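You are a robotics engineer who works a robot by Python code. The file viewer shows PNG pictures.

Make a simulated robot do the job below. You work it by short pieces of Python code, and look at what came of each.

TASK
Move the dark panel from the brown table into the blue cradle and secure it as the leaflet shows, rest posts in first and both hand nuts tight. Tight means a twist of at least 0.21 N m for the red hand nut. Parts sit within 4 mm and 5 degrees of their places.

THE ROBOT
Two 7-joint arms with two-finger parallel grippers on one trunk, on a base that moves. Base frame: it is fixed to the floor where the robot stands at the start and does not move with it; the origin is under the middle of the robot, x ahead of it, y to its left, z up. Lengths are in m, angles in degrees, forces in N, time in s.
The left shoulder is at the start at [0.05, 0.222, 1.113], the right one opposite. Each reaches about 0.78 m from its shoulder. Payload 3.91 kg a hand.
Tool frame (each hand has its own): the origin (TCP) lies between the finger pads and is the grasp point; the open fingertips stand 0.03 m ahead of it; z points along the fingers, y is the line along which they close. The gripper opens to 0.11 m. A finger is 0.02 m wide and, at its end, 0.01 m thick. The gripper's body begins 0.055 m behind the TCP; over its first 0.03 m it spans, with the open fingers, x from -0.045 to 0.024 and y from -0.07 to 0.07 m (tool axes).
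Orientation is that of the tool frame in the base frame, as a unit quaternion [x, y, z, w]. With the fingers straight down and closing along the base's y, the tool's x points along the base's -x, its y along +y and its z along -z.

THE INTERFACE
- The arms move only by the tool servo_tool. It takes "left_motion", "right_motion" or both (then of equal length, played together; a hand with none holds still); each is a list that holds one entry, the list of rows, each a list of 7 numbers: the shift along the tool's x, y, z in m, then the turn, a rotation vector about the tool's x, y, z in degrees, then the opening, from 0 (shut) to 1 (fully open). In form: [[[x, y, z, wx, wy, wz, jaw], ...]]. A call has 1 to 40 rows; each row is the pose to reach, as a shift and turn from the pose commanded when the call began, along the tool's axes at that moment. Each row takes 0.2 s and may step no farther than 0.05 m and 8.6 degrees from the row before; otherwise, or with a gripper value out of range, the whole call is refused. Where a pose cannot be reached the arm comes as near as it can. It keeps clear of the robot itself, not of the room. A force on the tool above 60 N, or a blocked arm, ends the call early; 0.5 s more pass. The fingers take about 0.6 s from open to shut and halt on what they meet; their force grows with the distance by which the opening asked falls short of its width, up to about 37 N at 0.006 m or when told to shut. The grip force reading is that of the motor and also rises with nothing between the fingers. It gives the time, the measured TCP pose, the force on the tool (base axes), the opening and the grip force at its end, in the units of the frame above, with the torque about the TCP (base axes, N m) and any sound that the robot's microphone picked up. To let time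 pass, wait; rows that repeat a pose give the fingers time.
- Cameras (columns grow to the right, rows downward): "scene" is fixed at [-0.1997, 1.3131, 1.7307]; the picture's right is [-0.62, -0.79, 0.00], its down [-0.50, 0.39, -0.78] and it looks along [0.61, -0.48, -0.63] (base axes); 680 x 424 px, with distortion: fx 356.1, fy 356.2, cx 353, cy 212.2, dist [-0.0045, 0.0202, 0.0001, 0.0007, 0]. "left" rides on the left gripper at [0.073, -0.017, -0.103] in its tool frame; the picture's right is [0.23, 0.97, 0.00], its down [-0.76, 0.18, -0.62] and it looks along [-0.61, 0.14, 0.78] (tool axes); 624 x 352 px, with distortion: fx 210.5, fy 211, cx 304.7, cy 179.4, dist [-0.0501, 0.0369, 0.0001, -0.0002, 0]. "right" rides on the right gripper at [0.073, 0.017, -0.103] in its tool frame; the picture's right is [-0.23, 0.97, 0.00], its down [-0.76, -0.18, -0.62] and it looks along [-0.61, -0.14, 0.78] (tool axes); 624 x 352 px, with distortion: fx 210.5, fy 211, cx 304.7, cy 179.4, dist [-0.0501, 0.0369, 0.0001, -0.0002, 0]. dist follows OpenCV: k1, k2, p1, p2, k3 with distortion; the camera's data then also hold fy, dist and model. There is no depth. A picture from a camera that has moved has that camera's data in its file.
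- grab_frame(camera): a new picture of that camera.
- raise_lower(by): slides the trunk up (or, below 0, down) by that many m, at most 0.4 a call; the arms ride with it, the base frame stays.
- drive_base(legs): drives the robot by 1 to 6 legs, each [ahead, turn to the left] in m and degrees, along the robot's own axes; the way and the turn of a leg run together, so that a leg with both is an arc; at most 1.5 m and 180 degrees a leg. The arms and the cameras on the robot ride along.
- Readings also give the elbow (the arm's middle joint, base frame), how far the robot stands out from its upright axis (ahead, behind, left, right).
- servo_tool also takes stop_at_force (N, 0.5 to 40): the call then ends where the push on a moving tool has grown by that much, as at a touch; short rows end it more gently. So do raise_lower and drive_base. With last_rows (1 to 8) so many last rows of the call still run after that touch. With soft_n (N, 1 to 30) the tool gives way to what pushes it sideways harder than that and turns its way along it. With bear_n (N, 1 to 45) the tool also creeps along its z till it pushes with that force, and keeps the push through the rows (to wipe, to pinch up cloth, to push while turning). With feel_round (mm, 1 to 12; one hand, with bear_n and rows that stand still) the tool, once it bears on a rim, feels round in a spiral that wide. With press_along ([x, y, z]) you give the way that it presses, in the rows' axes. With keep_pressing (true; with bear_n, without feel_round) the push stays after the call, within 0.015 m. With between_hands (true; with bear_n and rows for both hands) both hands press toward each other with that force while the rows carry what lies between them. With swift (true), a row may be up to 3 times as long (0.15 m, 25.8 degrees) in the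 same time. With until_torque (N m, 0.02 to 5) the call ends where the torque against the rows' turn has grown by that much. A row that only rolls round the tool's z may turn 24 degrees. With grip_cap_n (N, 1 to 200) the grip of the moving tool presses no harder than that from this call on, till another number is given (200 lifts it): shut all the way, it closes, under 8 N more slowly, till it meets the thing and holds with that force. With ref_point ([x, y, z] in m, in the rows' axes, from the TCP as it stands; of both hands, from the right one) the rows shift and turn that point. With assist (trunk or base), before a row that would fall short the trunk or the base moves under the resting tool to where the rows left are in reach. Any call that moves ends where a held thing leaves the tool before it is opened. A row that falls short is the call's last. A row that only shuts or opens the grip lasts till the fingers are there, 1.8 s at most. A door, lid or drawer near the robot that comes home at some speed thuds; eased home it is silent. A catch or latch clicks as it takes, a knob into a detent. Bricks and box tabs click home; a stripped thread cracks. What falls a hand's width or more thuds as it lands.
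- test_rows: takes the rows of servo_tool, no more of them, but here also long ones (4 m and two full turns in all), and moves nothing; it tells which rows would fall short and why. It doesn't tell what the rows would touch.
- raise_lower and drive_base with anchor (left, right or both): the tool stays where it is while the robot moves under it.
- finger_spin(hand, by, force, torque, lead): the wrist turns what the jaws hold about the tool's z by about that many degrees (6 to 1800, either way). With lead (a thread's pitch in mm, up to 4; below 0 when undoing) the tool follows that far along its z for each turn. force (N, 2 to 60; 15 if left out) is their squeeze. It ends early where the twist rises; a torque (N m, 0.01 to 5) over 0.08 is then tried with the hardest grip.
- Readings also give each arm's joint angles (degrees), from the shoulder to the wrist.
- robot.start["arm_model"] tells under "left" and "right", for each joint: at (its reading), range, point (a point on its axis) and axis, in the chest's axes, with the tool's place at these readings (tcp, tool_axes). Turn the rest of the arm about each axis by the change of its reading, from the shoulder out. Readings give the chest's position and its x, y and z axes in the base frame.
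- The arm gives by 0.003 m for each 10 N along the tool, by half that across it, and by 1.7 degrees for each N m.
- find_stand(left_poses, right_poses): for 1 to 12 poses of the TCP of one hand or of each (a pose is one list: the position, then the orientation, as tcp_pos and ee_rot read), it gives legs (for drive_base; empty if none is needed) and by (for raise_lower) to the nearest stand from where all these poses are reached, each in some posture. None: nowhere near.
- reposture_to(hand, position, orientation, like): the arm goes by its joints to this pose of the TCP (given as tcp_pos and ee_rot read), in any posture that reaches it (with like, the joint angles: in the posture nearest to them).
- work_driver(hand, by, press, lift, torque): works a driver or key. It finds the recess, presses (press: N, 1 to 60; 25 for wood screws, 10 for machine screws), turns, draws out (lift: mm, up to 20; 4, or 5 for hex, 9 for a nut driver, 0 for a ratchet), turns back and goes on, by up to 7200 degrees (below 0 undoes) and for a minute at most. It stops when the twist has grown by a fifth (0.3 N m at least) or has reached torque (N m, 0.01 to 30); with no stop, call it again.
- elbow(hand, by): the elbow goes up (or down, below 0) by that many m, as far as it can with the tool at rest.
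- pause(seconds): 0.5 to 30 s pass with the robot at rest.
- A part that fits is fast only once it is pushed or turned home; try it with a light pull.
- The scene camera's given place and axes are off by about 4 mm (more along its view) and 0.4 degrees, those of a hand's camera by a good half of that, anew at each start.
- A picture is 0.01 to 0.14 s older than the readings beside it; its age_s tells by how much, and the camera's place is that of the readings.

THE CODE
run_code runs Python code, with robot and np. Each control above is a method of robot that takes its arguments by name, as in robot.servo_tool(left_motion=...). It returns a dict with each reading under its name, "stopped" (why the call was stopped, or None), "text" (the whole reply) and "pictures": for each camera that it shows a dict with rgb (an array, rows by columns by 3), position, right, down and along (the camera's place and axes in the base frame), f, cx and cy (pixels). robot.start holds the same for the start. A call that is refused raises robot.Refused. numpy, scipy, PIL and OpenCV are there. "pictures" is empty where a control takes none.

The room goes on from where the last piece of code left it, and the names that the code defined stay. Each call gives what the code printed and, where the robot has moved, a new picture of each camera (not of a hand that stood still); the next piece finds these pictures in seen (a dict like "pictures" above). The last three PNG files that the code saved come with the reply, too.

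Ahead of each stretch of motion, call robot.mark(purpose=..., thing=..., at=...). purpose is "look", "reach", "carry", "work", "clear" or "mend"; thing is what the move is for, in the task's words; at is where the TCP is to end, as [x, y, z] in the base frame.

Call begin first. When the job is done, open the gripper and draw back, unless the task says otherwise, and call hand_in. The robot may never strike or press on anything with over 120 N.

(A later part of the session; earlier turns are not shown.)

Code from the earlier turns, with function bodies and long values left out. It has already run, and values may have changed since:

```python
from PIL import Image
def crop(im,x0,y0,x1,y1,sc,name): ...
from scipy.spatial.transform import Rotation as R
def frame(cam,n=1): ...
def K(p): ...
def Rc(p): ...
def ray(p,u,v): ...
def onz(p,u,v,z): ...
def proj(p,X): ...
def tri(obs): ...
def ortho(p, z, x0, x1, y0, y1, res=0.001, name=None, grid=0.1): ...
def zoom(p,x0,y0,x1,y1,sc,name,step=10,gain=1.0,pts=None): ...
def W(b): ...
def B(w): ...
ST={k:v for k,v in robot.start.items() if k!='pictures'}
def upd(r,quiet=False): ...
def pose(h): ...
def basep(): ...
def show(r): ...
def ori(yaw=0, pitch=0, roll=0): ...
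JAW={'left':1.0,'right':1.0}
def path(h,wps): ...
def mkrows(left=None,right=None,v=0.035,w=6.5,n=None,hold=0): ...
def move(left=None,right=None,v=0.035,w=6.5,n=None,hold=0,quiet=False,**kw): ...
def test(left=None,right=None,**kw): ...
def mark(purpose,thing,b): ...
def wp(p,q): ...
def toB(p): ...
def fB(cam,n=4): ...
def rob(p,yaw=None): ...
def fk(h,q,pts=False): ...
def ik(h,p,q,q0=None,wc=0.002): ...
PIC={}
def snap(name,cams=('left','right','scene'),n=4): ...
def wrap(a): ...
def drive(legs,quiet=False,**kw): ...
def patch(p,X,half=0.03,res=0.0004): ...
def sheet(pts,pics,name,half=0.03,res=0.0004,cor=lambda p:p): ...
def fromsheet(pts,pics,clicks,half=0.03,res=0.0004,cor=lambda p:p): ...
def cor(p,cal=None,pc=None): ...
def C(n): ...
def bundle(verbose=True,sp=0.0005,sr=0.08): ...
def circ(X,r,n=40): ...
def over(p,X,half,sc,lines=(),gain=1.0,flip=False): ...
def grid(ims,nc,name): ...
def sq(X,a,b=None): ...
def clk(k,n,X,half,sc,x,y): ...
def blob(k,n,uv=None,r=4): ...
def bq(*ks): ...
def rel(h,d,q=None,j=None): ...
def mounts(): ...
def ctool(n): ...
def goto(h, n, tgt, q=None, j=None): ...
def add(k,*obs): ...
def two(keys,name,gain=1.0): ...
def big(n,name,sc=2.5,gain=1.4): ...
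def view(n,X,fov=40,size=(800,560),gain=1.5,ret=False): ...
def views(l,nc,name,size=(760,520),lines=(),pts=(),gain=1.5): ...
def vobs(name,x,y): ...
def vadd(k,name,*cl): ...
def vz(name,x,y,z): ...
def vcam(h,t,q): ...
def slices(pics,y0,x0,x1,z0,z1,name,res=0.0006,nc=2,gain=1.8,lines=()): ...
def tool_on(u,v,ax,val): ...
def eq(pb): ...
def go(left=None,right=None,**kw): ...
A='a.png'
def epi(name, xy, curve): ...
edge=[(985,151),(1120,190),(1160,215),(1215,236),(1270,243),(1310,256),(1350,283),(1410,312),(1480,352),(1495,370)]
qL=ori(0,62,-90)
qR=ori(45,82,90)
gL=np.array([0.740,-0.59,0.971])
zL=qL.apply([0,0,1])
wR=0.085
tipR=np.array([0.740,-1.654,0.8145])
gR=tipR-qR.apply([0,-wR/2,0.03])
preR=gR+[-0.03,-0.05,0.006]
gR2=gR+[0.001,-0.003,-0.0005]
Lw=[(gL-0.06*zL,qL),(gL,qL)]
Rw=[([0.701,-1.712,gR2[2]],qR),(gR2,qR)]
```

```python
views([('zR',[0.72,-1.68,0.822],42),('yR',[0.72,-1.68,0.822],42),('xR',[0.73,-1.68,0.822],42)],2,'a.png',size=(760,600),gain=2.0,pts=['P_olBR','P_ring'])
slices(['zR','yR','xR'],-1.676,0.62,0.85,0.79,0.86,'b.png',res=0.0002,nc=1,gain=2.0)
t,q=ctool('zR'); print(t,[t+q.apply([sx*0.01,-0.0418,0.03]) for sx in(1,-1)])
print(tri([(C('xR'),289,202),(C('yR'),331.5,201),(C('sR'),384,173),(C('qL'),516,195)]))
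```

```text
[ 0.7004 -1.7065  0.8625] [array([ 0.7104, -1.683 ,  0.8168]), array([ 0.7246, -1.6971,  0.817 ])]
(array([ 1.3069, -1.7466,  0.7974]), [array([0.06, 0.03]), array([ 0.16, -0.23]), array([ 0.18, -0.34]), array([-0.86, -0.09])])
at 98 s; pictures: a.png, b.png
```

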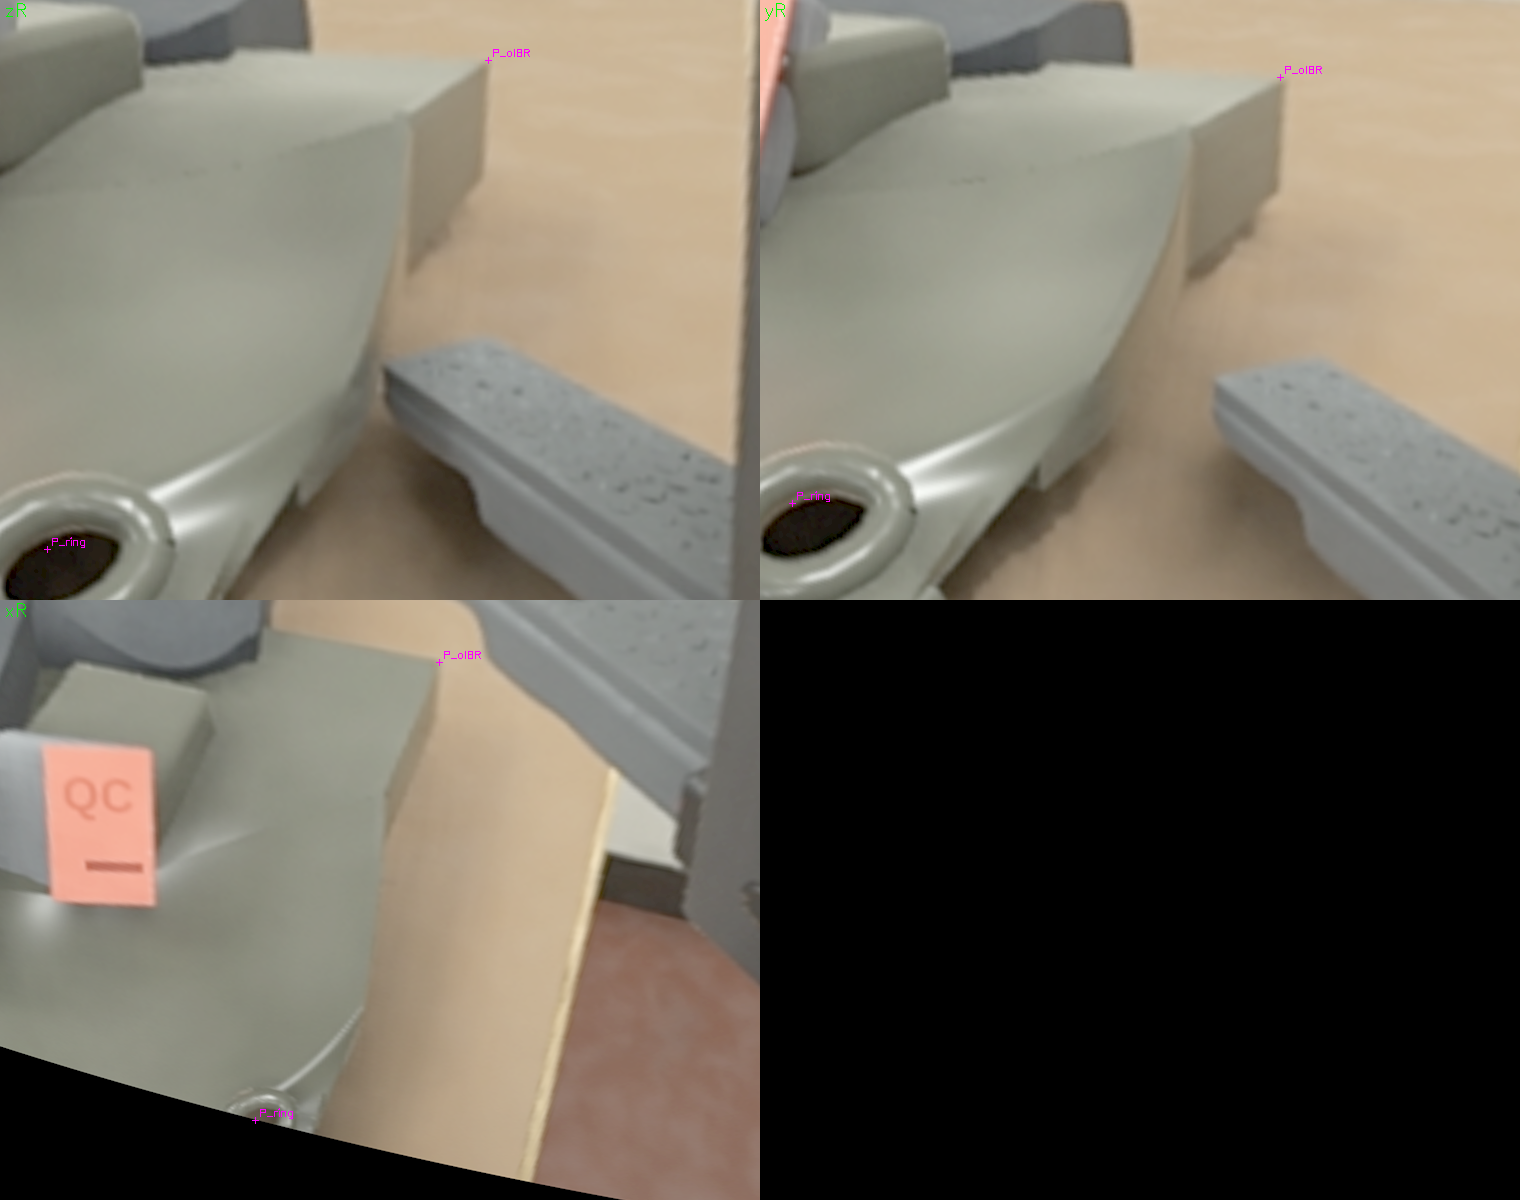

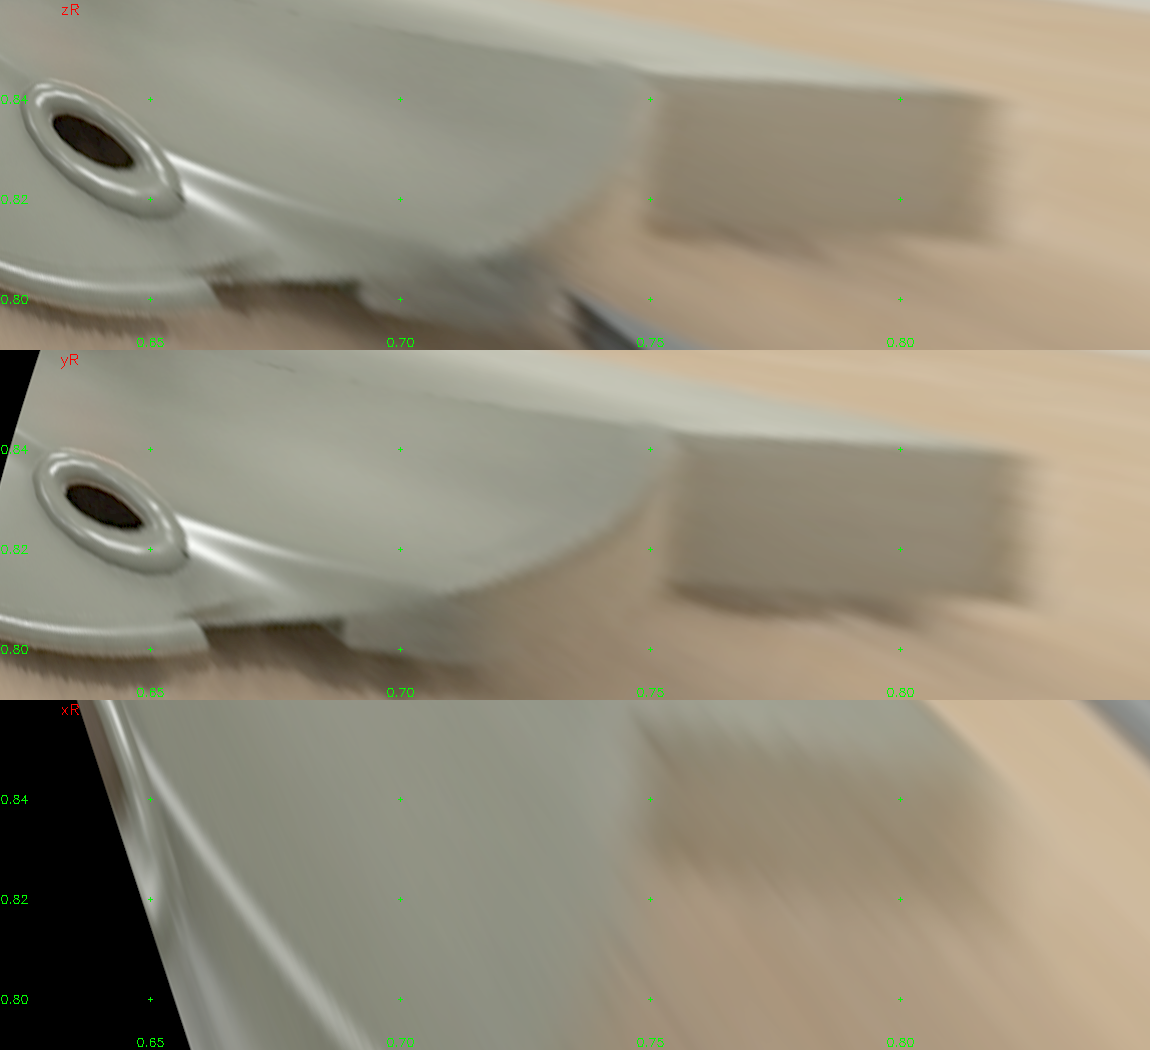

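```python
A='a.png'
vadd('P_olBR',A,(489,64),(1283,82))
vadd('P_skR',A,(484,180),(1280,191),(437,716))
vadd('P_olM',A,(411,117),(1190,129),(387,793))
vadd('P_skM',A,(407,277),(1186,280))
vadd('P_skF',A,(301,506),(1040,492))
def ony(name,x,y,Y):
    n,u,v=vobs(name,x,y); p=C(n); d=ray(p,u,v); o=p['position']; return o+d*(Y-o[1])/d[1]
def onx(name,x,y,X):
    n,u,v=vobs(name,x,y); p=C(n); d=ray(p,u,v); o=p['position']; return o+d*(X-o[0])/d[0]
for xy,Y in(((1040,492),-1.687),((1110,440),-1.686),((1150,360),-1.681),((1186,280),-1.6745),((1280,191),-1.6747)): print(ony(A,*xy,Y))
print(onx(A,407,277,0.7576),onx(A,1186,280,0.7576))
v=view('yR',[0.72,-1.68,0.815],25,(900,900),1.0); g=v['rgb'].astype(float); lo,hi=np.percentile(g,2),np.percentile(g,90)
Image.fromarray(np.clip((g-lo)/(hi-lo)*255,0,255).astype(np.uint8)).save('b.png')
```

```text
P_olBR [ 0.8255 -1.6751  0.839 ] [(0.18, 0.04), (0.03, -0.43), (-0.13, 0.38), (0.28, 0.21), (0.51, -0.32)]
P_skR [ 0.8287 -1.6747  0.8074] [(0.25, 0.34), (-0.33, -0.59), (0.08, 0.2)]
P_olM [ 0.7583 -1.6742  0.8425] [(0.02, 0.31), (-0.09, -0.44), (0.07, 0.1)]
P_skM [ 0.7692 -1.6704  0.804 ] [(0.29, 0.01), (-0.28, -0.01)]
P_skF [ 0.6784 -1.6822  0.8101] [(-0.98, -0.08), (0.93, 0.1)]
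[ 0.6697 -1.687   0.8167]
[ 0.6939 -1.686   0.8101]
[ 0.7223 -1.681   0.8091]
[ 0.7582 -1.6745  0.8094]
[ 0.832  -1.6747  0.8067]
[ 0.7576 -1.6737  0.8091] [ 0.7576 -1.6747  0.8097]
at 98 s; pictures: b.png
```

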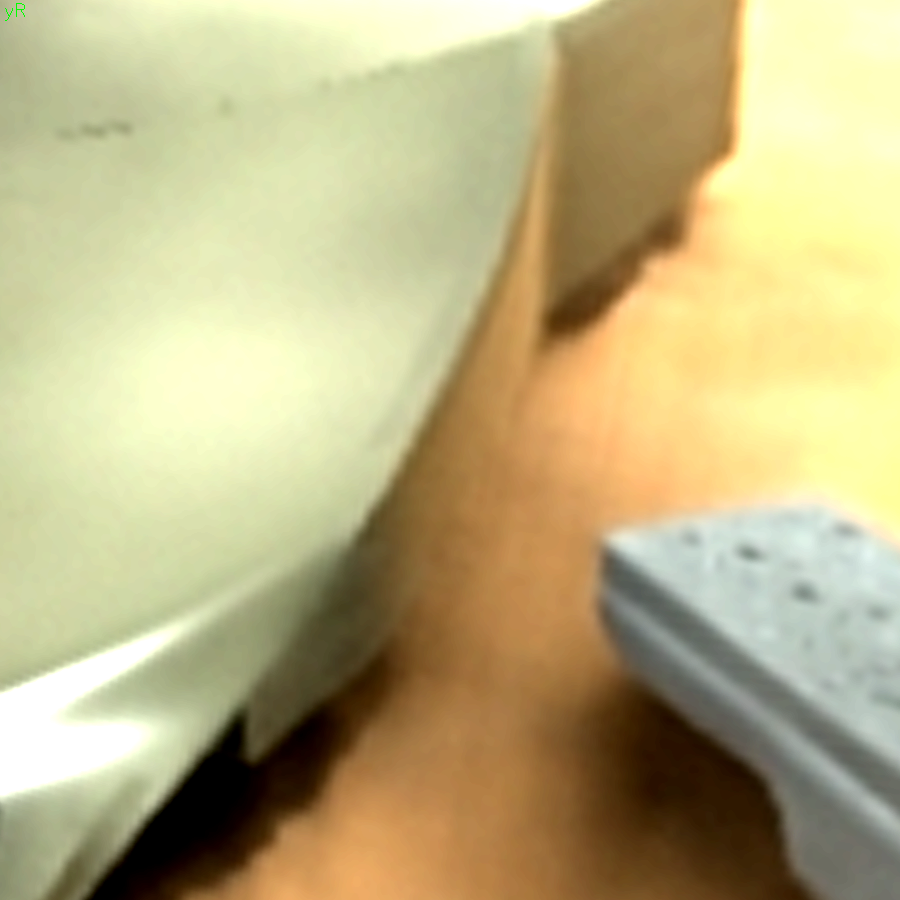

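```python
r=go([(gL,qL)],[rel('right',[0.0,-0.004,-0.002])],v=0.008,stop_at_force=5)
if not r['stopped']:
    r=move([(None,None,0.66)],n=1,quiet=True); print(ST['left_gripper_width'],B(ST['left_contact_force']))
snap('A',('left',))
views([('AL',[0.76,-0.59,0.955],90)],1,'a.png',size=(760,700),gain=1.8)
```

```text
t 100.3 stopped: None base [ 0.2971 -1.1617 -0.197 ] chestz 1.115 out [0.494, 0.293, 0.617, 0.731]
  left [ 0.7412 -0.5906  0.9732] z [ 0.883 -0.001 -0.47 ] y [-0.47   0.009 -0.883] F [ 0.2 -0.5  1. ] T [-0.01  0.03 -0.01] w 0.0919 g 0.0
      q [-38.7, 67.0, 47.9, 96.9, -92.2, 37.9, -107.0] elb [ 0.295 -0.661  1.026]
  right [ 0.699  -1.7109  0.8612] z [ 0.696  0.704 -0.14 ] y [0.097 0.101 0.99 ] F [ 0.  -0.3 -0.2] T [-0.01  0.    0.04] w 0.0836 g 0.1
      q [8.9, 51.1, 25.6, 43.5, 120.5, -93.6, -7.8] elb [ 0.393 -1.621  0.94 ]
  * left joints allow a turn about the tool's z of [60.0, -280.0]
  * right joints allow a turn about the tool's z of [190.0, -160.0]
0.0726 [ 0.7342 -0.4369  0.6   ]
at 101 s; pictures: scene, right, left, a.png
```

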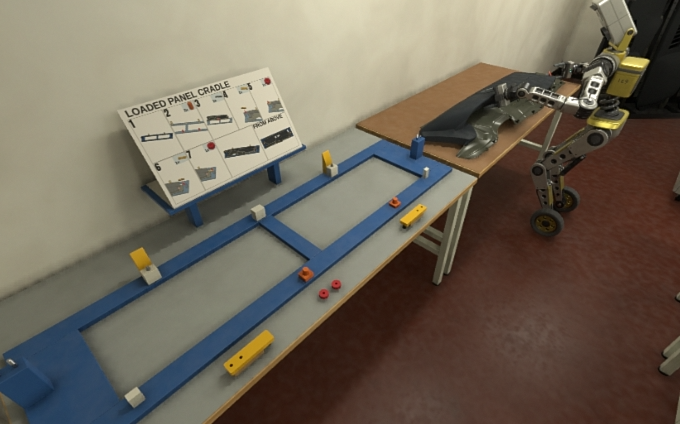

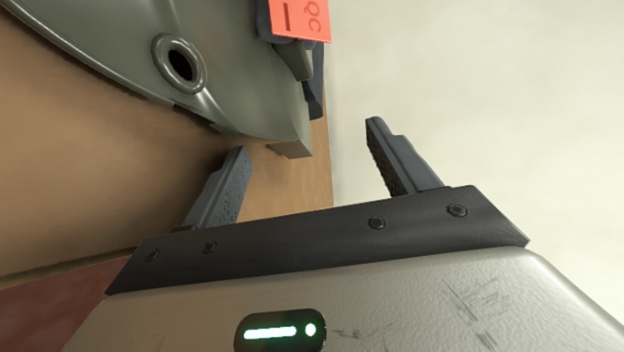

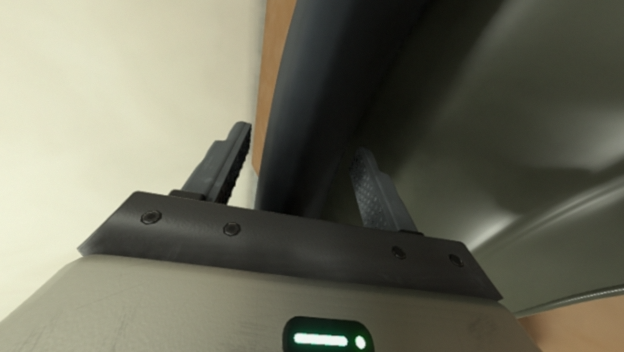

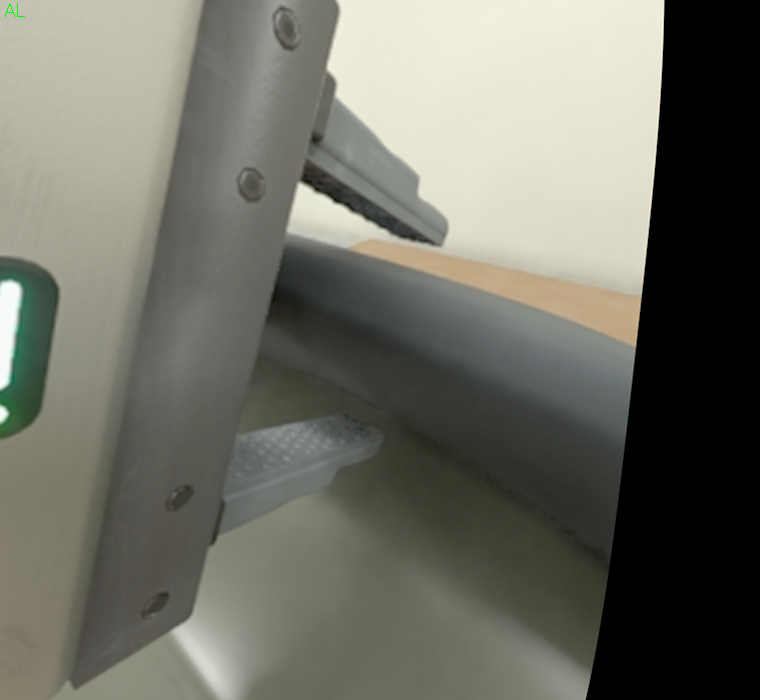

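```python
def F(h): return B(ST.get(h+'_contact_force'))
def close_centred(h,w0,step=0.006,wmin=0.0):
    w=w0; shift=0
    while w>wmin:
        w-=step
        r=upd(robot.servo_tool(**{h+'_motion':[[[0,shift,0,0,0,0,max(w,0)/0.11]]]}),True); JAW[h]=max(w,0)/0.11
        f=pose(h)[1].inv().apply(F(h)); print(round(w,3),ST[h+'_gripper_width'],ST[h+'_grip_force'],f.round(1),pose(h)[0])
        shift=np.sign(f[1])*step/2 if abs(f[1])>3 else 0
        if ST[h+'_gripper_width']>w+0.003 or r['stopped']: break
mark('reach','dark panel',gL)
close_centred('left',0.0726,0.006,0.02)
snap('B',('left','right'))
views([('BL',[0.76,-0.59,0.955],90)],1,'a.png',size=(760,700),gain=1.8)
```

```text
0.067 0.0667 0.1 [-0.4 -0.2 -0. ] [ 0.7414 -0.5904  0.9732]
0.061 0.0605 0.0 [ 0.2  0.5 -0.6] [ 0.7414 -0.5904  0.9732]
0.055 0.0544 0.0 [-0.4 -0.1 -0.1] [ 0.7414 -0.5904  0.9732]
0.049 0.0525 25.3 [-0.8 -2.4 -0.6] [ 0.7404 -0.5892  0.9738]
at 102 s; pictures: scene, left, a.png
```

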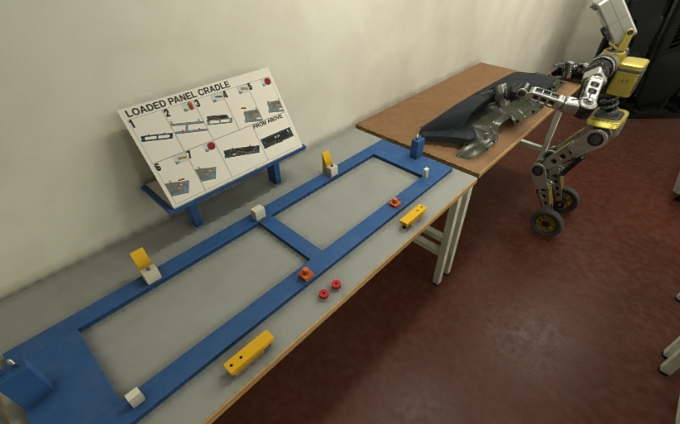

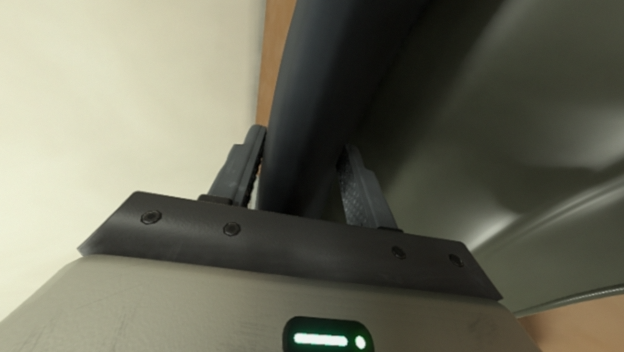

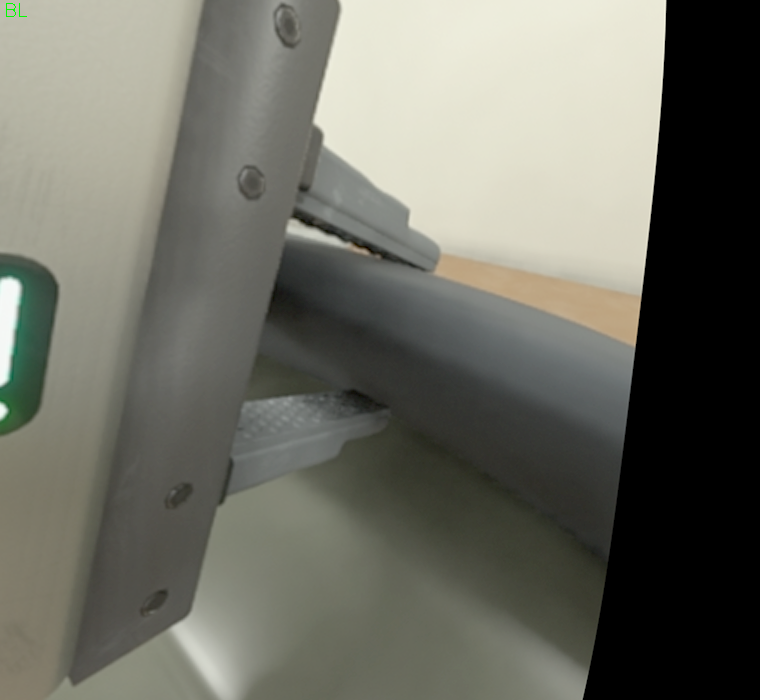

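```python
move([(None,None,0)],n=1,quiet=True); print(ST['left_gripper_width'],ST['left_grip_force'],F('left'))
snap('C',('left','right'))
GL0=((pose('left')[0]+ctool('CL')[0])/2,pose('left')[1])
def rigid(h,d=(0,0,0),rot=None,piv=None,j=None):
    p,q=pose(h)
    if rot is None: return (p+np.array(d,float),q,j)
    piv=np.array(piv,float); return (piv+rot.apply(p-piv)+np.array(d,float),rot*q,j)
def RY(a): return R.from_euler('y',a,degrees=True)
def RX(a): return R.from_euler('x',a,degrees=True)
def RZ(a): return R.from_euler('z',a,degrees=True)
w=rigid('left',[0,0,0.012],RX(0.5)*RY(-4.5),[0.605,-0.59,0.80])
mark('carry','dark panel',w[0])
r=go([w],n=6,hold=2)
snap('D',('left','right'))
views([('CR',[0.73,-1.68,0.825],50),('DR',[0.73,-1.68,0.825],50)],2,'a.png',size=(760,600),gain=1.8,pts=['P_olBR','P_olM','P_skR','P_ring'])
grid([PIC['CL']['rgb'],PIC['DL']['rgb']],2,'b.png')
```

```text
0.0524 36.0 [-0.3249  1.5825  3.2   ]
t 104.9 stopped: stopped in row 8 (left hand): the held thing left the tool; the commanded pose is now the measured one base [ 0.2973 -1.1612 -0.2026] chestz 1.1151 out [0.464, 0.293, 0.617, 0.731]
  left [ 0.725  -0.5907  0.9954] z [ 0.904  0.007 -0.428] y [-0.428  0.028 -0.903] F [-0.9  1.6 -5.5] T [ 0.25  0.51 -0.16] w 0.0327 g 36.8
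      q [-39.5, 62.9, 53.9, 100.7, -93.4, 40.8, -108.5] elb [ 0.284 -0.666  1.014]
  right [ 0.6991 -1.7107  0.8615] z [ 0.696  0.704 -0.142] y [0.098 0.103 0.99 ] F [-0.   0.4 -0.8] T [ 0.    0.   -0.01] w 0.0836 g 0.1
      q [9.0, 51.2, 25.6, 43.5, 120.5, -93.6, -7.8] elb [ 0.393 -1.621  0.94 ]
  * left_mean force [-3.82, 0.75, -7.85]
  * right_mean force [0.09, -0.48, -0.19]
  * left joints allow a turn about the tool's z of [60.0, -280.0]
  * stopped in row 8 (left hand) the held thing left the tool; the commanded pose is now the measured one
at 105 s; pictures: scene, left, a.png, b.png
```

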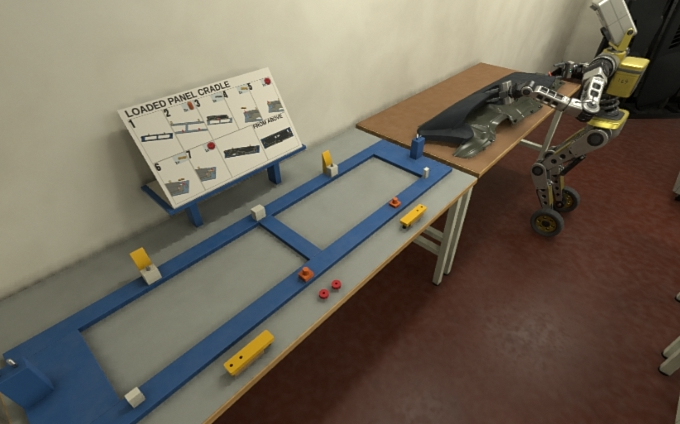

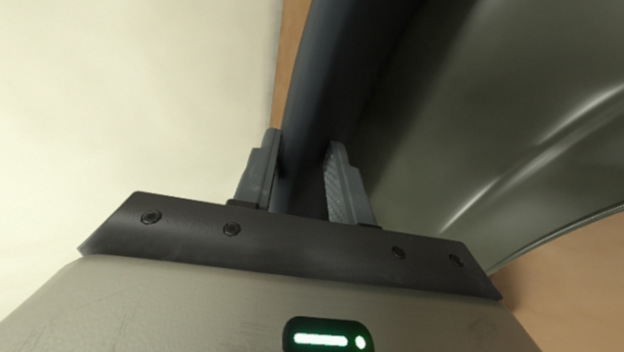

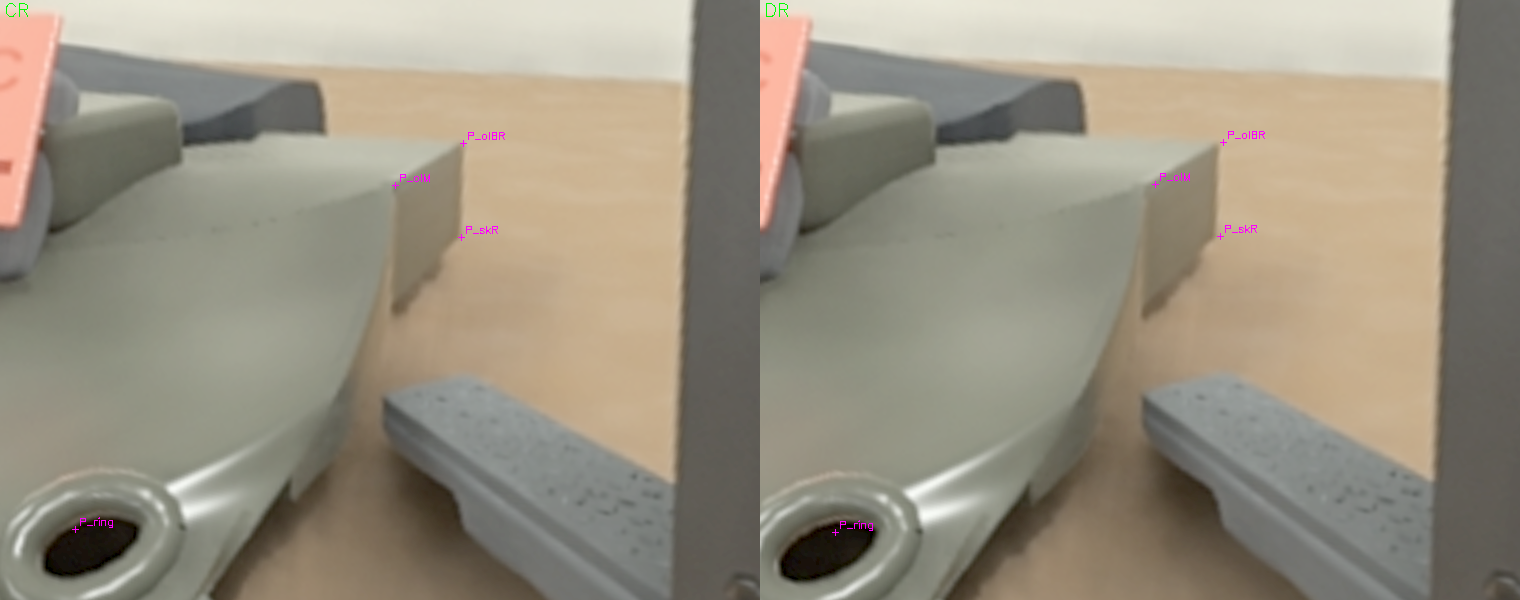

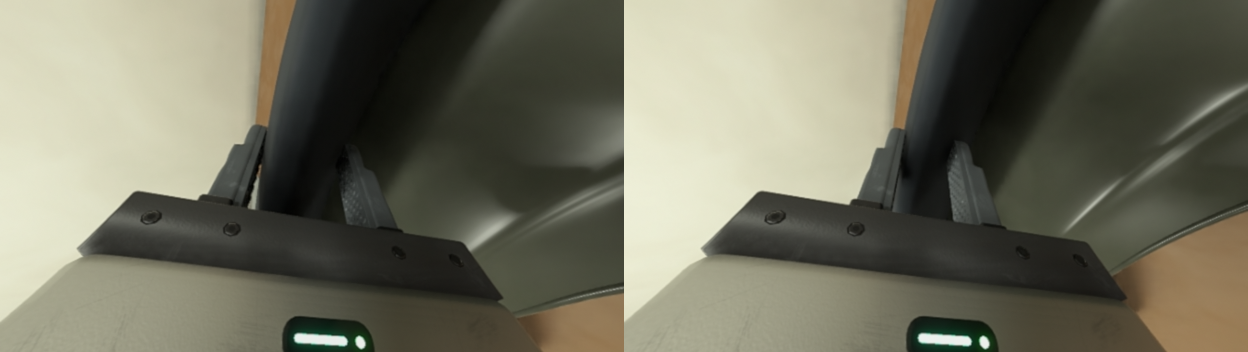

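```python
snap('D',('scene',),6)
views([('xS',[0.72,-0.3,0.83],10),('DS',[0.72,-0.3,0.83],10),('rR',[0.88,-1.0,0.87],36),('rL',[0.88,-1.0,0.87],26)],2,'a.png',gain=1.9)
def slicey(n,y0,x0,x1,z0,z1,name,res=0.0012): slices([n],y0,x0,x1,z0,z1,name,res=res,nc=1,gain=1.3)
slicey('pS',-0.2826,-0.2,0.6,0.0,1.2,'b.png')
S=C('0S'); print(tri([(S,141.5,188,),(C('kL'),461,137)]), tri([(S,171,215),(C('kL'),461,132)]),tri([(S,174,208),(C('kL'),450,140)]),tri([(S,302,146),(C('kL'),162,96)]))
d=ray(S,117,110); print(S['position']+d*(1.06-S['position'][1])/d[1])
```

```text
(array([1.1804, 1.0661, 0.9849]), [array([ 6.19, 14.39]), array([-12.19,  21.59])]) (array([1.1019, 1.0349, 0.9549]), [array([-0.07, -0.19]), array([ 0.23, -0.33])]) (array([1.1046, 1.017 , 0.9729]), [array([-0.06, -0.22]), array([ 0.25, -0.35])]) (array([1.0898, 0.4529, 0.98  ]), [array([-0.25,  0.02]), array([-0.65, -0.25])])
[1.0931 1.06   1.3336]
at 105 s; pictures: a.png, b.png
```

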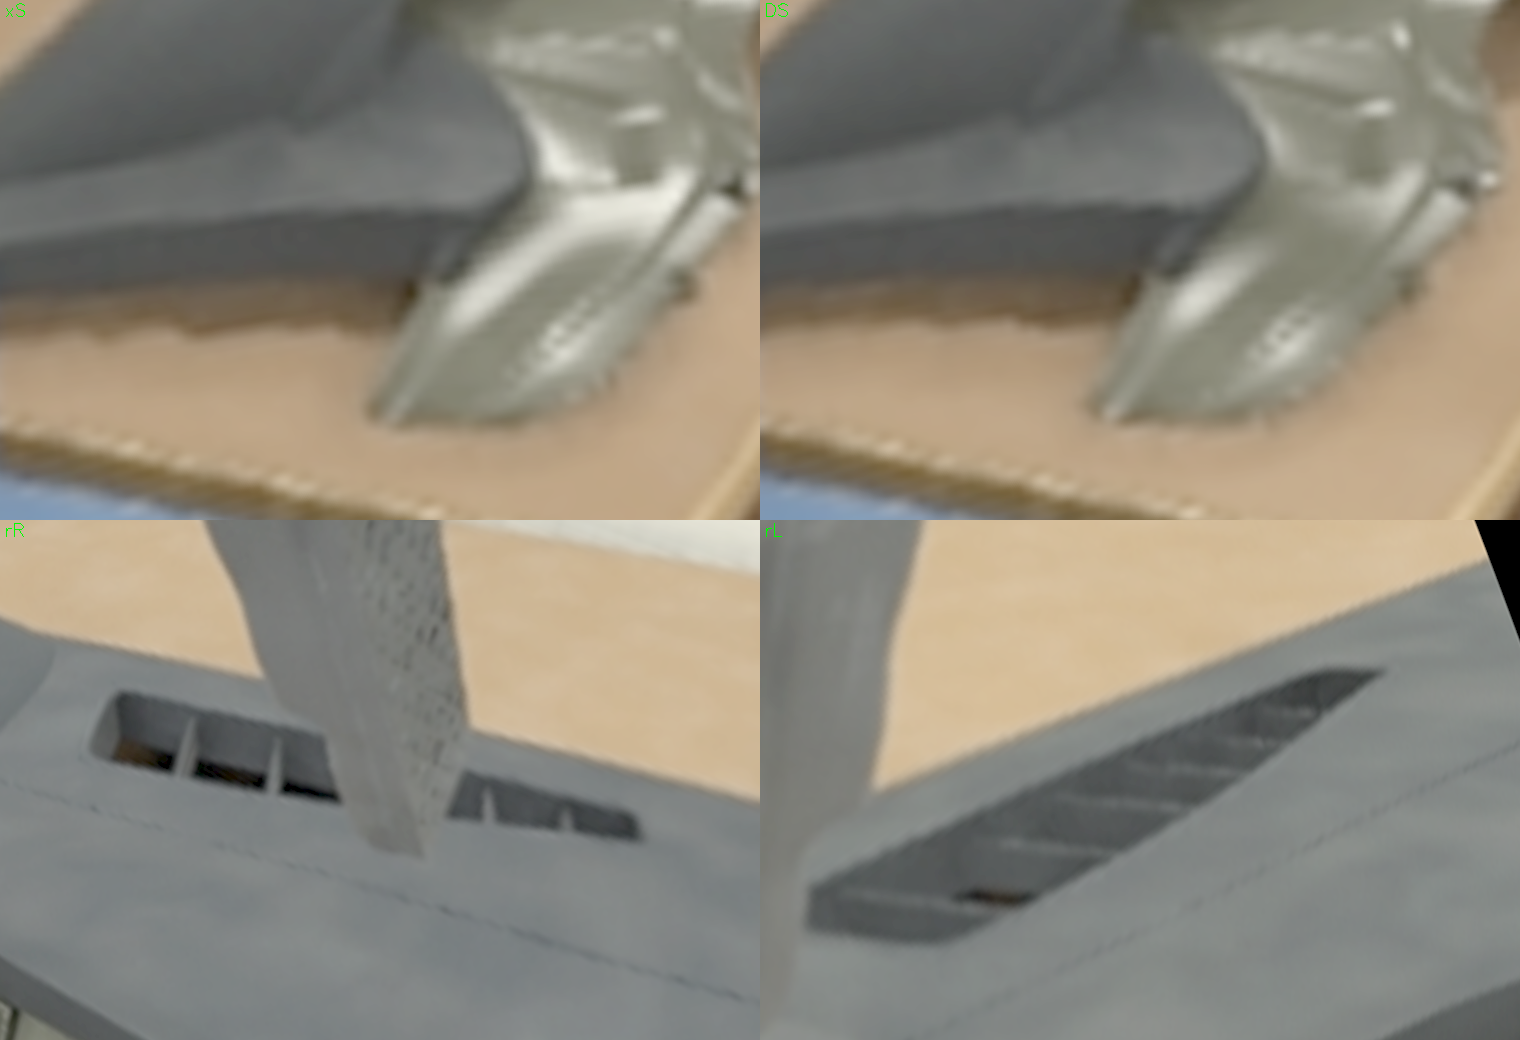

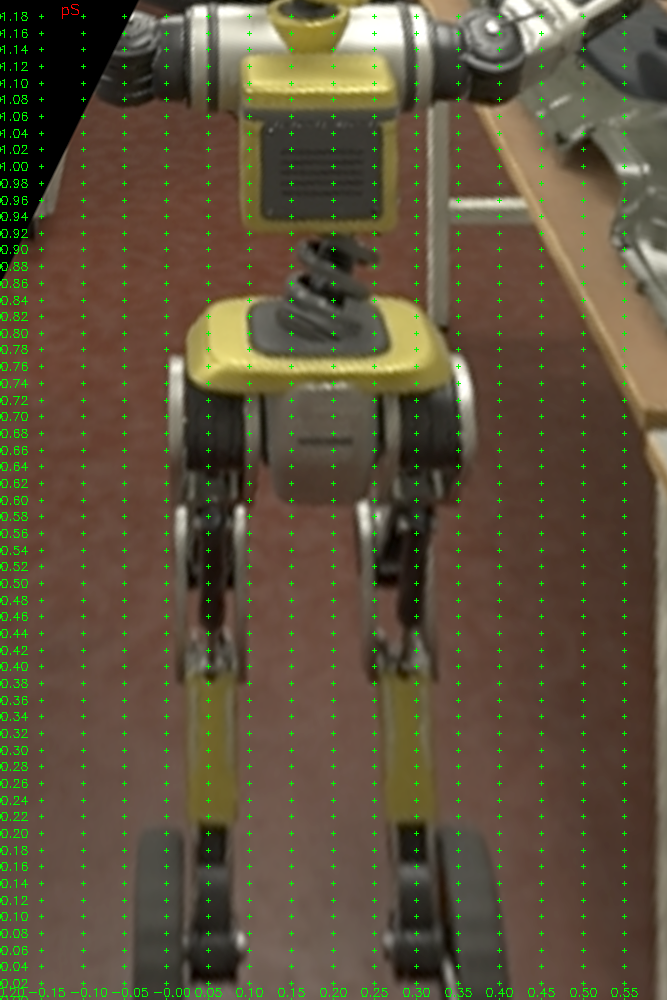

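```python
mark('mend','dark panel',[0.585,-0.575,0.875])
move([(None,None,0.62)],n=2,quiet=True); print(F('left'))
pL,qq=pose('left'); zz=qq.apply([0,0,1])
qA=ori(8,80,-90)
Lw=[(pL-0.03*zz,qq,0.64),(pL-0.075*zz+[0,0.004,-0.01],ori(0,68,-90)),([0.60,-0.578,0.95],ori(4,76,-90)),([0.585,-0.575,0.878],qA)]
Rw=[([0.693,-1.722,0.885],qR),([0.70,-1.70,0.96],ori(35,66,90)),([0.78,-1.59,0.99],ori(-5,30,90)),([0.835,-1.506,0.985],ori(-40,0,90),0.78)]
r=go(Lw,Rw); snap('E',('left','right'))
```

```text
[-0.0531 -0.2953  0.7   ]
t 111.4 stopped: None base [ 0.2988 -1.1614 -0.197 ] chestz 1.1134 out [0.625, 0.293, 0.619, 0.468]
  left [ 0.5874 -0.5805  0.8734] z [ 0.977  0.145 -0.153] y [-0.15  -0.032 -0.988] F [ 0.3 -0.2 -0.3] T [0.   0.   0.04] w 0.071 g 0.1
      q [-30.2, 18.6, 60.3, 102.6, -78.6, 43.6, -154.9] elb [ 0.217 -0.825  0.868]
  right [ 0.8356 -1.5052  0.9867] z [-0.005  0.007 -1.   ] y [ 0.768 -0.64  -0.008] F [-0.5 -0.6  0.4] T [ 0.02 -0.    0.03] w 0.0866 g 0.1
      q [-57.2, 141.9, 40.0, 67.9, 125.3, -76.4, 143.5] elb [ 0.56  -1.559  1.232]
  * left joints allow a turn about the tool's z of [10.0, -360.0]
  * right joints allow a turn about the tool's z of [30.0, -320.0]
at 111 s; pictures: scene, right, left
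```

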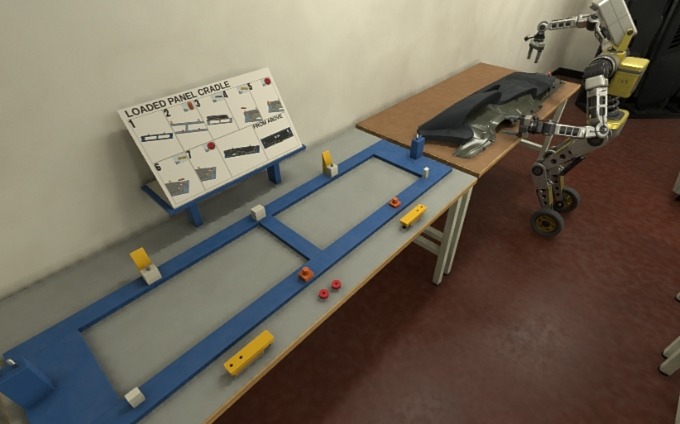

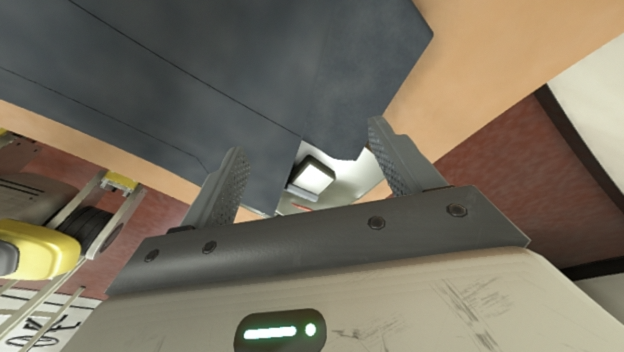

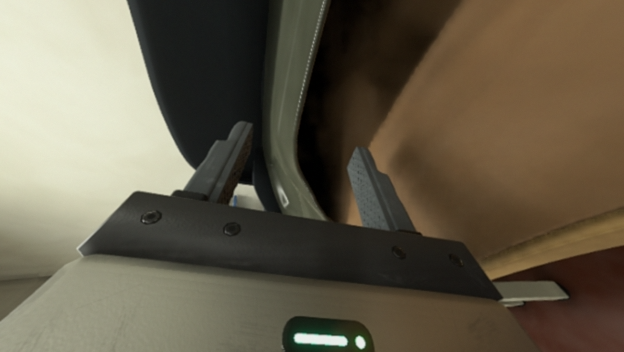

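```python
b=basep(); c=np.array([b[0],b[1],0])
def pre(pb,q,H=40): rr=RZ(b[2]-H); return (c+rr.apply(np.array(pb)-c),rr*q)
for H in(40,):
  for d in([0,0,0],[0.04,0.03,0.04],[0.04,-0.03,0.04],[-0.04,0.03,0.04],[0,0,0.12]):
    d=np.array(d); print(H,d)
    test([pre([0.585,-0.575,0.875],qA,H),pre(np.array([0.69,-0.575,0.868])+d,RY(-3)*qA,H)],[pre([0.93,-1.07,0.95],ori(0,0,90),H),pre(np.array([0.935,-1.06,0.845])+d,RY(-3)*ori(0,0,90),H)])
x=ST['left_joint angles']
for H in(10,20,30,40):
    pb,qq=pre([0.585,-0.575,0.875],qA,H); x,e,a=ik('left',pb-B(ST['chest position']),qq,x); print(x.round(),round(e,4),c+RZ(H).apply(fk('left',x,True)[3]))
slices(['EL','tL','xL','DL'],-0.575,0.60,0.80,0.80,0.92,'a.png',res=0.0003,nc=2,gain=2.0)
views([('EL',[0.65,-0.575,0.86],70)],1,'b.png',gain=2.2)
```

```text
40 [0 0 0]
right hand would fall short: row 18, 19 (row 18: joint 1, 2 at its end (1 is at the shoulder); short by 0.014 m and 0.0 degrees; another posture of the arm reaches the last pose; with assist the robot looks for a place from which the rows are in reach)
40 [0.04 0.03 0.04]
right hand would fall short: row 18, 19, 20 (row 18: joint 1, 2 at its end (1 is at the shoulder); short by 0.017 m and 0.0 degrees; another posture of the arm reaches the last pose; with assist the robot looks for a place from which the rows are in reach)
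40 [ 0.04 -0.03  0.04]
right hand would fall short: row 20 (row 20: joint 1, 2 at its end (1 is at the shoulder); short by 0.011 m and 0.0 degrees; another posture of the arm reaches the last pose; with assist the robot looks for a place from which the rows are in reach)
40 [-0.04  0.03  0.04]
every row is in reach
40 [0.   0.   0.12]
every row is in reach
[ -18.   23.   48.  102.  -90.   46. -149.] 0.0 [ 0.2184 -0.8179 -0.2593]
[ -11.   33.   27.   98.  -88.   36. -146.] 0.0 [ 0.1824 -0.7856 -0.2427]
[   3.   39.    4.   92.  -87.   30. -145.] 0.0 [ 0.1639 -0.7637 -0.228 ]
[  20.   36.  -15.   84.  -86.   29. -146.] 0.0 [ 0.1633 -0.7634 -0.2232]
at 111 s; pictures: scene, a.png, b.png
```

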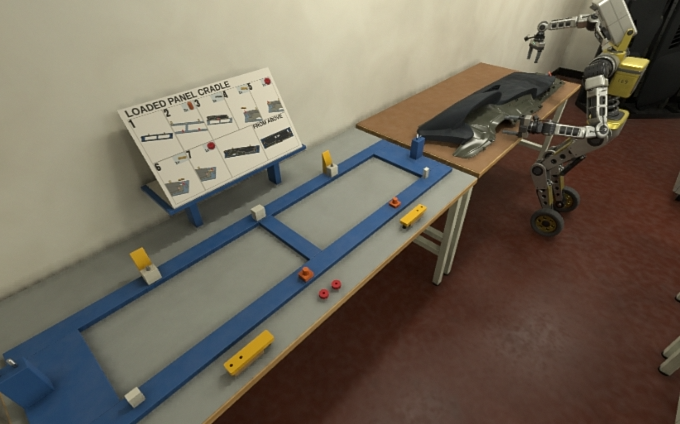

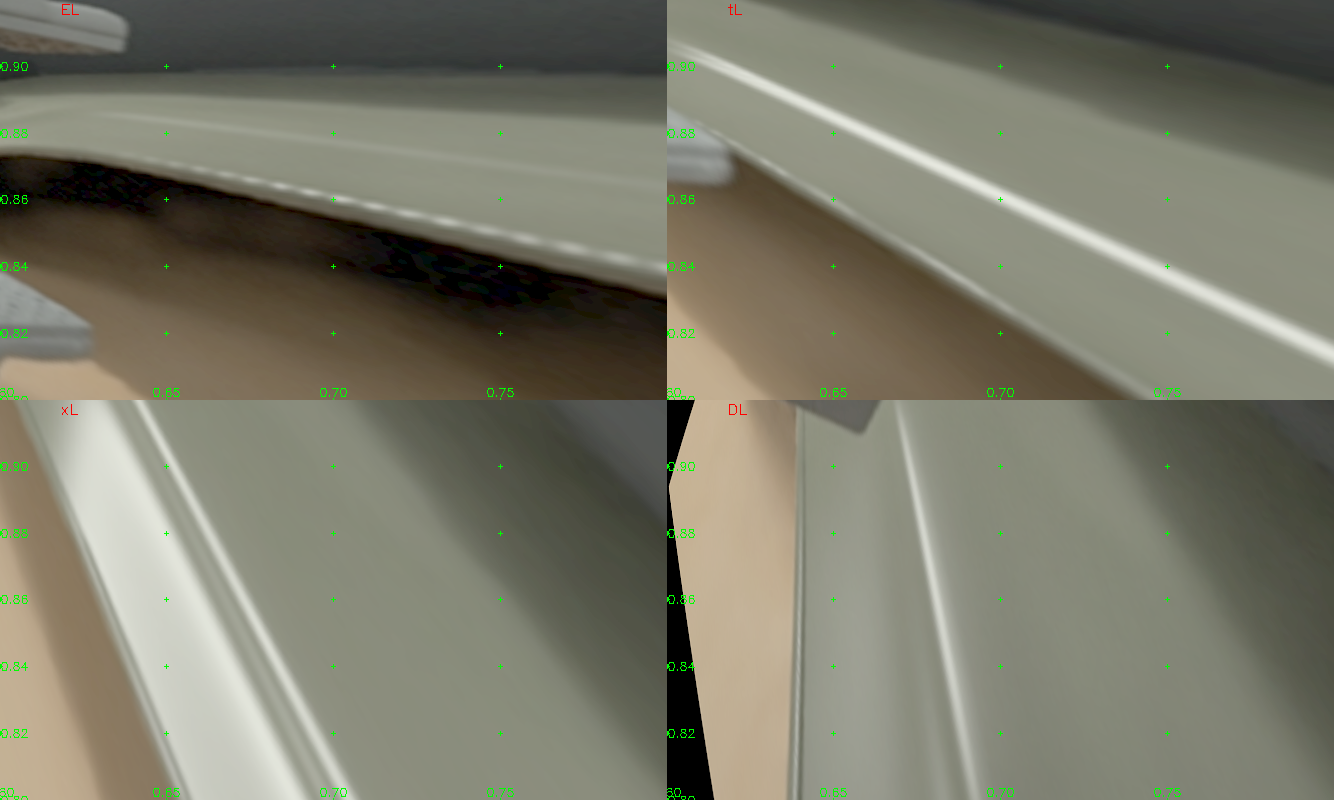

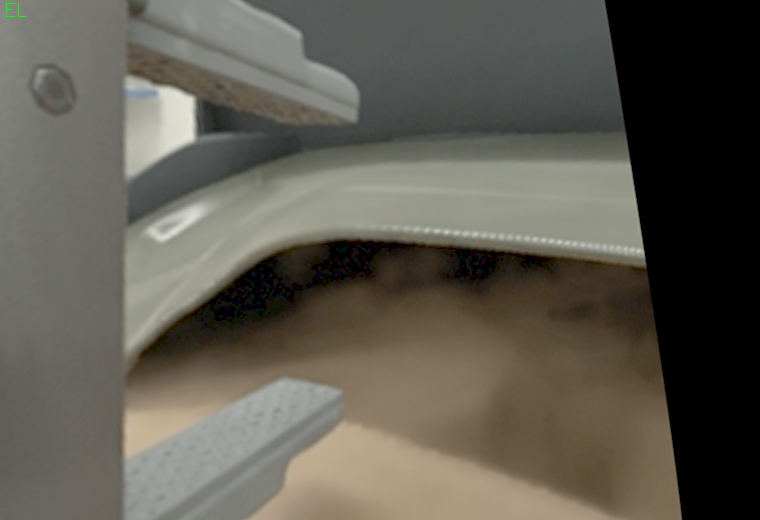

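```python
pb,qq=pre([0.925,-1.04,1.06],ori(0,0,90))
mark('reach','dark panel',pb)
go(right=[(pb,qq)],quiet=True)
best=[]
for s0 in([110,30,-140,70,120,-70,140],[100,25,-100,70,90,-80,130],[100,25,-90,70,-90,90,-50]):
    x,e,a=ik('right',pb-B(ST['chest position']),qq,s0); print(x.round(),e); best.append(x)
t=wp(pb,qq)
try:
    upd(robot.reposture_to(hand='right',position=t[:3],orientation=t[3:],like=[float(v) for v in best[1]]))
except robot.Refused as ex: print('refused',ex)
```

```text
[ 112.   37. -105.   58.  105.  -98.  149.] 9.000017396948221e-06
[ 112.   37. -105.   58.  105.  -98.  149.] 8.998747034275618e-06
[ 113.   37. -107.   58.  -73.   98.  -31.] 5.598680947483347e-06
t 118.8 stopped: None base [ 0.2966 -1.1603 -0.197 ] chestz 1.1148 out [0.645, 0.293, 0.619, 0.448]
  left [ 0.5873 -0.5803  0.8755] z [ 0.977  0.146 -0.156] y [-0.153 -0.033 -0.988] F [-0.2 -0.4 -0.4] T [-0.03  0.01  0.02] w 0.071 g 0.2
      q [-31.0, 19.1, 59.9, 102.6, -77.7, 42.8, -155.1] elb [ 0.217 -0.827  0.874]
  right [ 0.854  -1.4729  1.0599] z [ 0.001 -0.002 -1.   ] y [ 0.759 -0.651  0.002] F [ 1.1  0.3 -0.2] T [-0.01  0.   -0.02] w 0.0866 g 0.0
      q [109.5, 37.1, -99.6, 57.0, 101.7, -100.3, 149.9] elb [ 0.581 -1.546  1.194]
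at 119 s; pictures: scene, right
```

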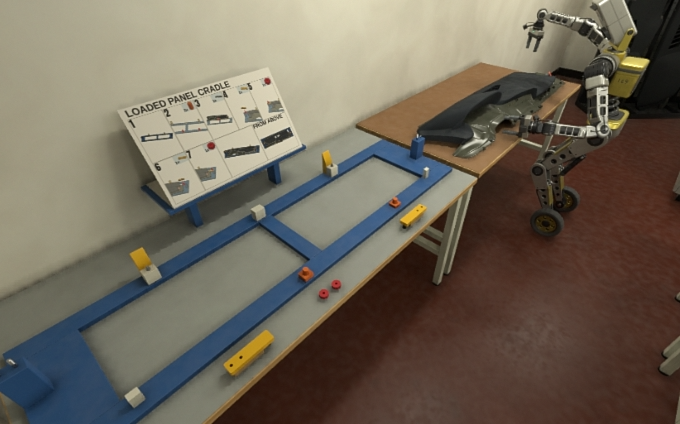

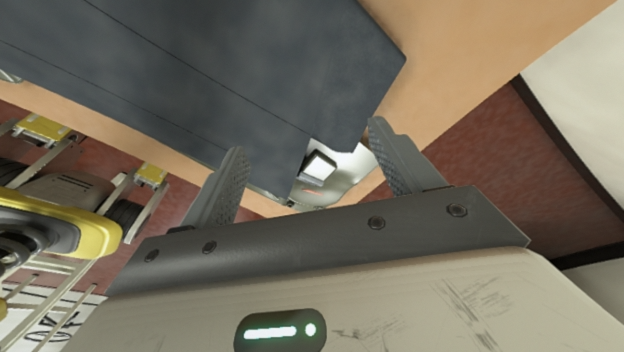

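```python
snap('F',('right',))
for d in([0,0,0],[0.04,0.03,0.04],[0.04,-0.03,0.04]):
    test(right=[pre([0.93,-1.06,0.95],ori(0,0,90)),pre(np.array([0.935,-1.06,0.845])+d,RY(-3)*ori(0,0,90))])
mark('reach','dark panel',[0.925,-1.04,1.06])
r=drive([[0,40]],anchor='left'); snap('G')
ortho(C('GR'),0.865,0.80,1.05,-1.40,-0.90,0.00035,'a.png',grid=0.05)
```

```text
every row is in reach
every row is in reach
every row is in reach
t 125.3 stopped: None base [ 0.2966 -1.1604 39.9724] chestz 1.115 out [0.646, 0.293, 0.419, 0.447]
  left [ 0.5845 -0.5773  0.8731] z [ 0.977  0.146 -0.156] y [-0.153 -0.033 -0.988] F [0.2 0.5 0.2] T [0. 0. 0.] w 0.071 g 0.0
      q [17.3, 23.5, 0.1, 84.5, -97.7, 39.9, -147.7] elb [ 0.192 -0.805  0.859]
  right [ 0.9236 -1.0395  1.0611] z [ 0.003 -0.003 -1.   ] y [1.    0.006 0.003] F [-0.5  0.6  0.4] T [-0.   -0.01  0.01] w 0.0866 g 0.1
      q [108.9, 36.9, -98.4, 56.7, 100.7, -100.9, 149.4] elb [ 0.765 -1.274  1.193]
at 125 s; pictures: scene, right, a.png
```

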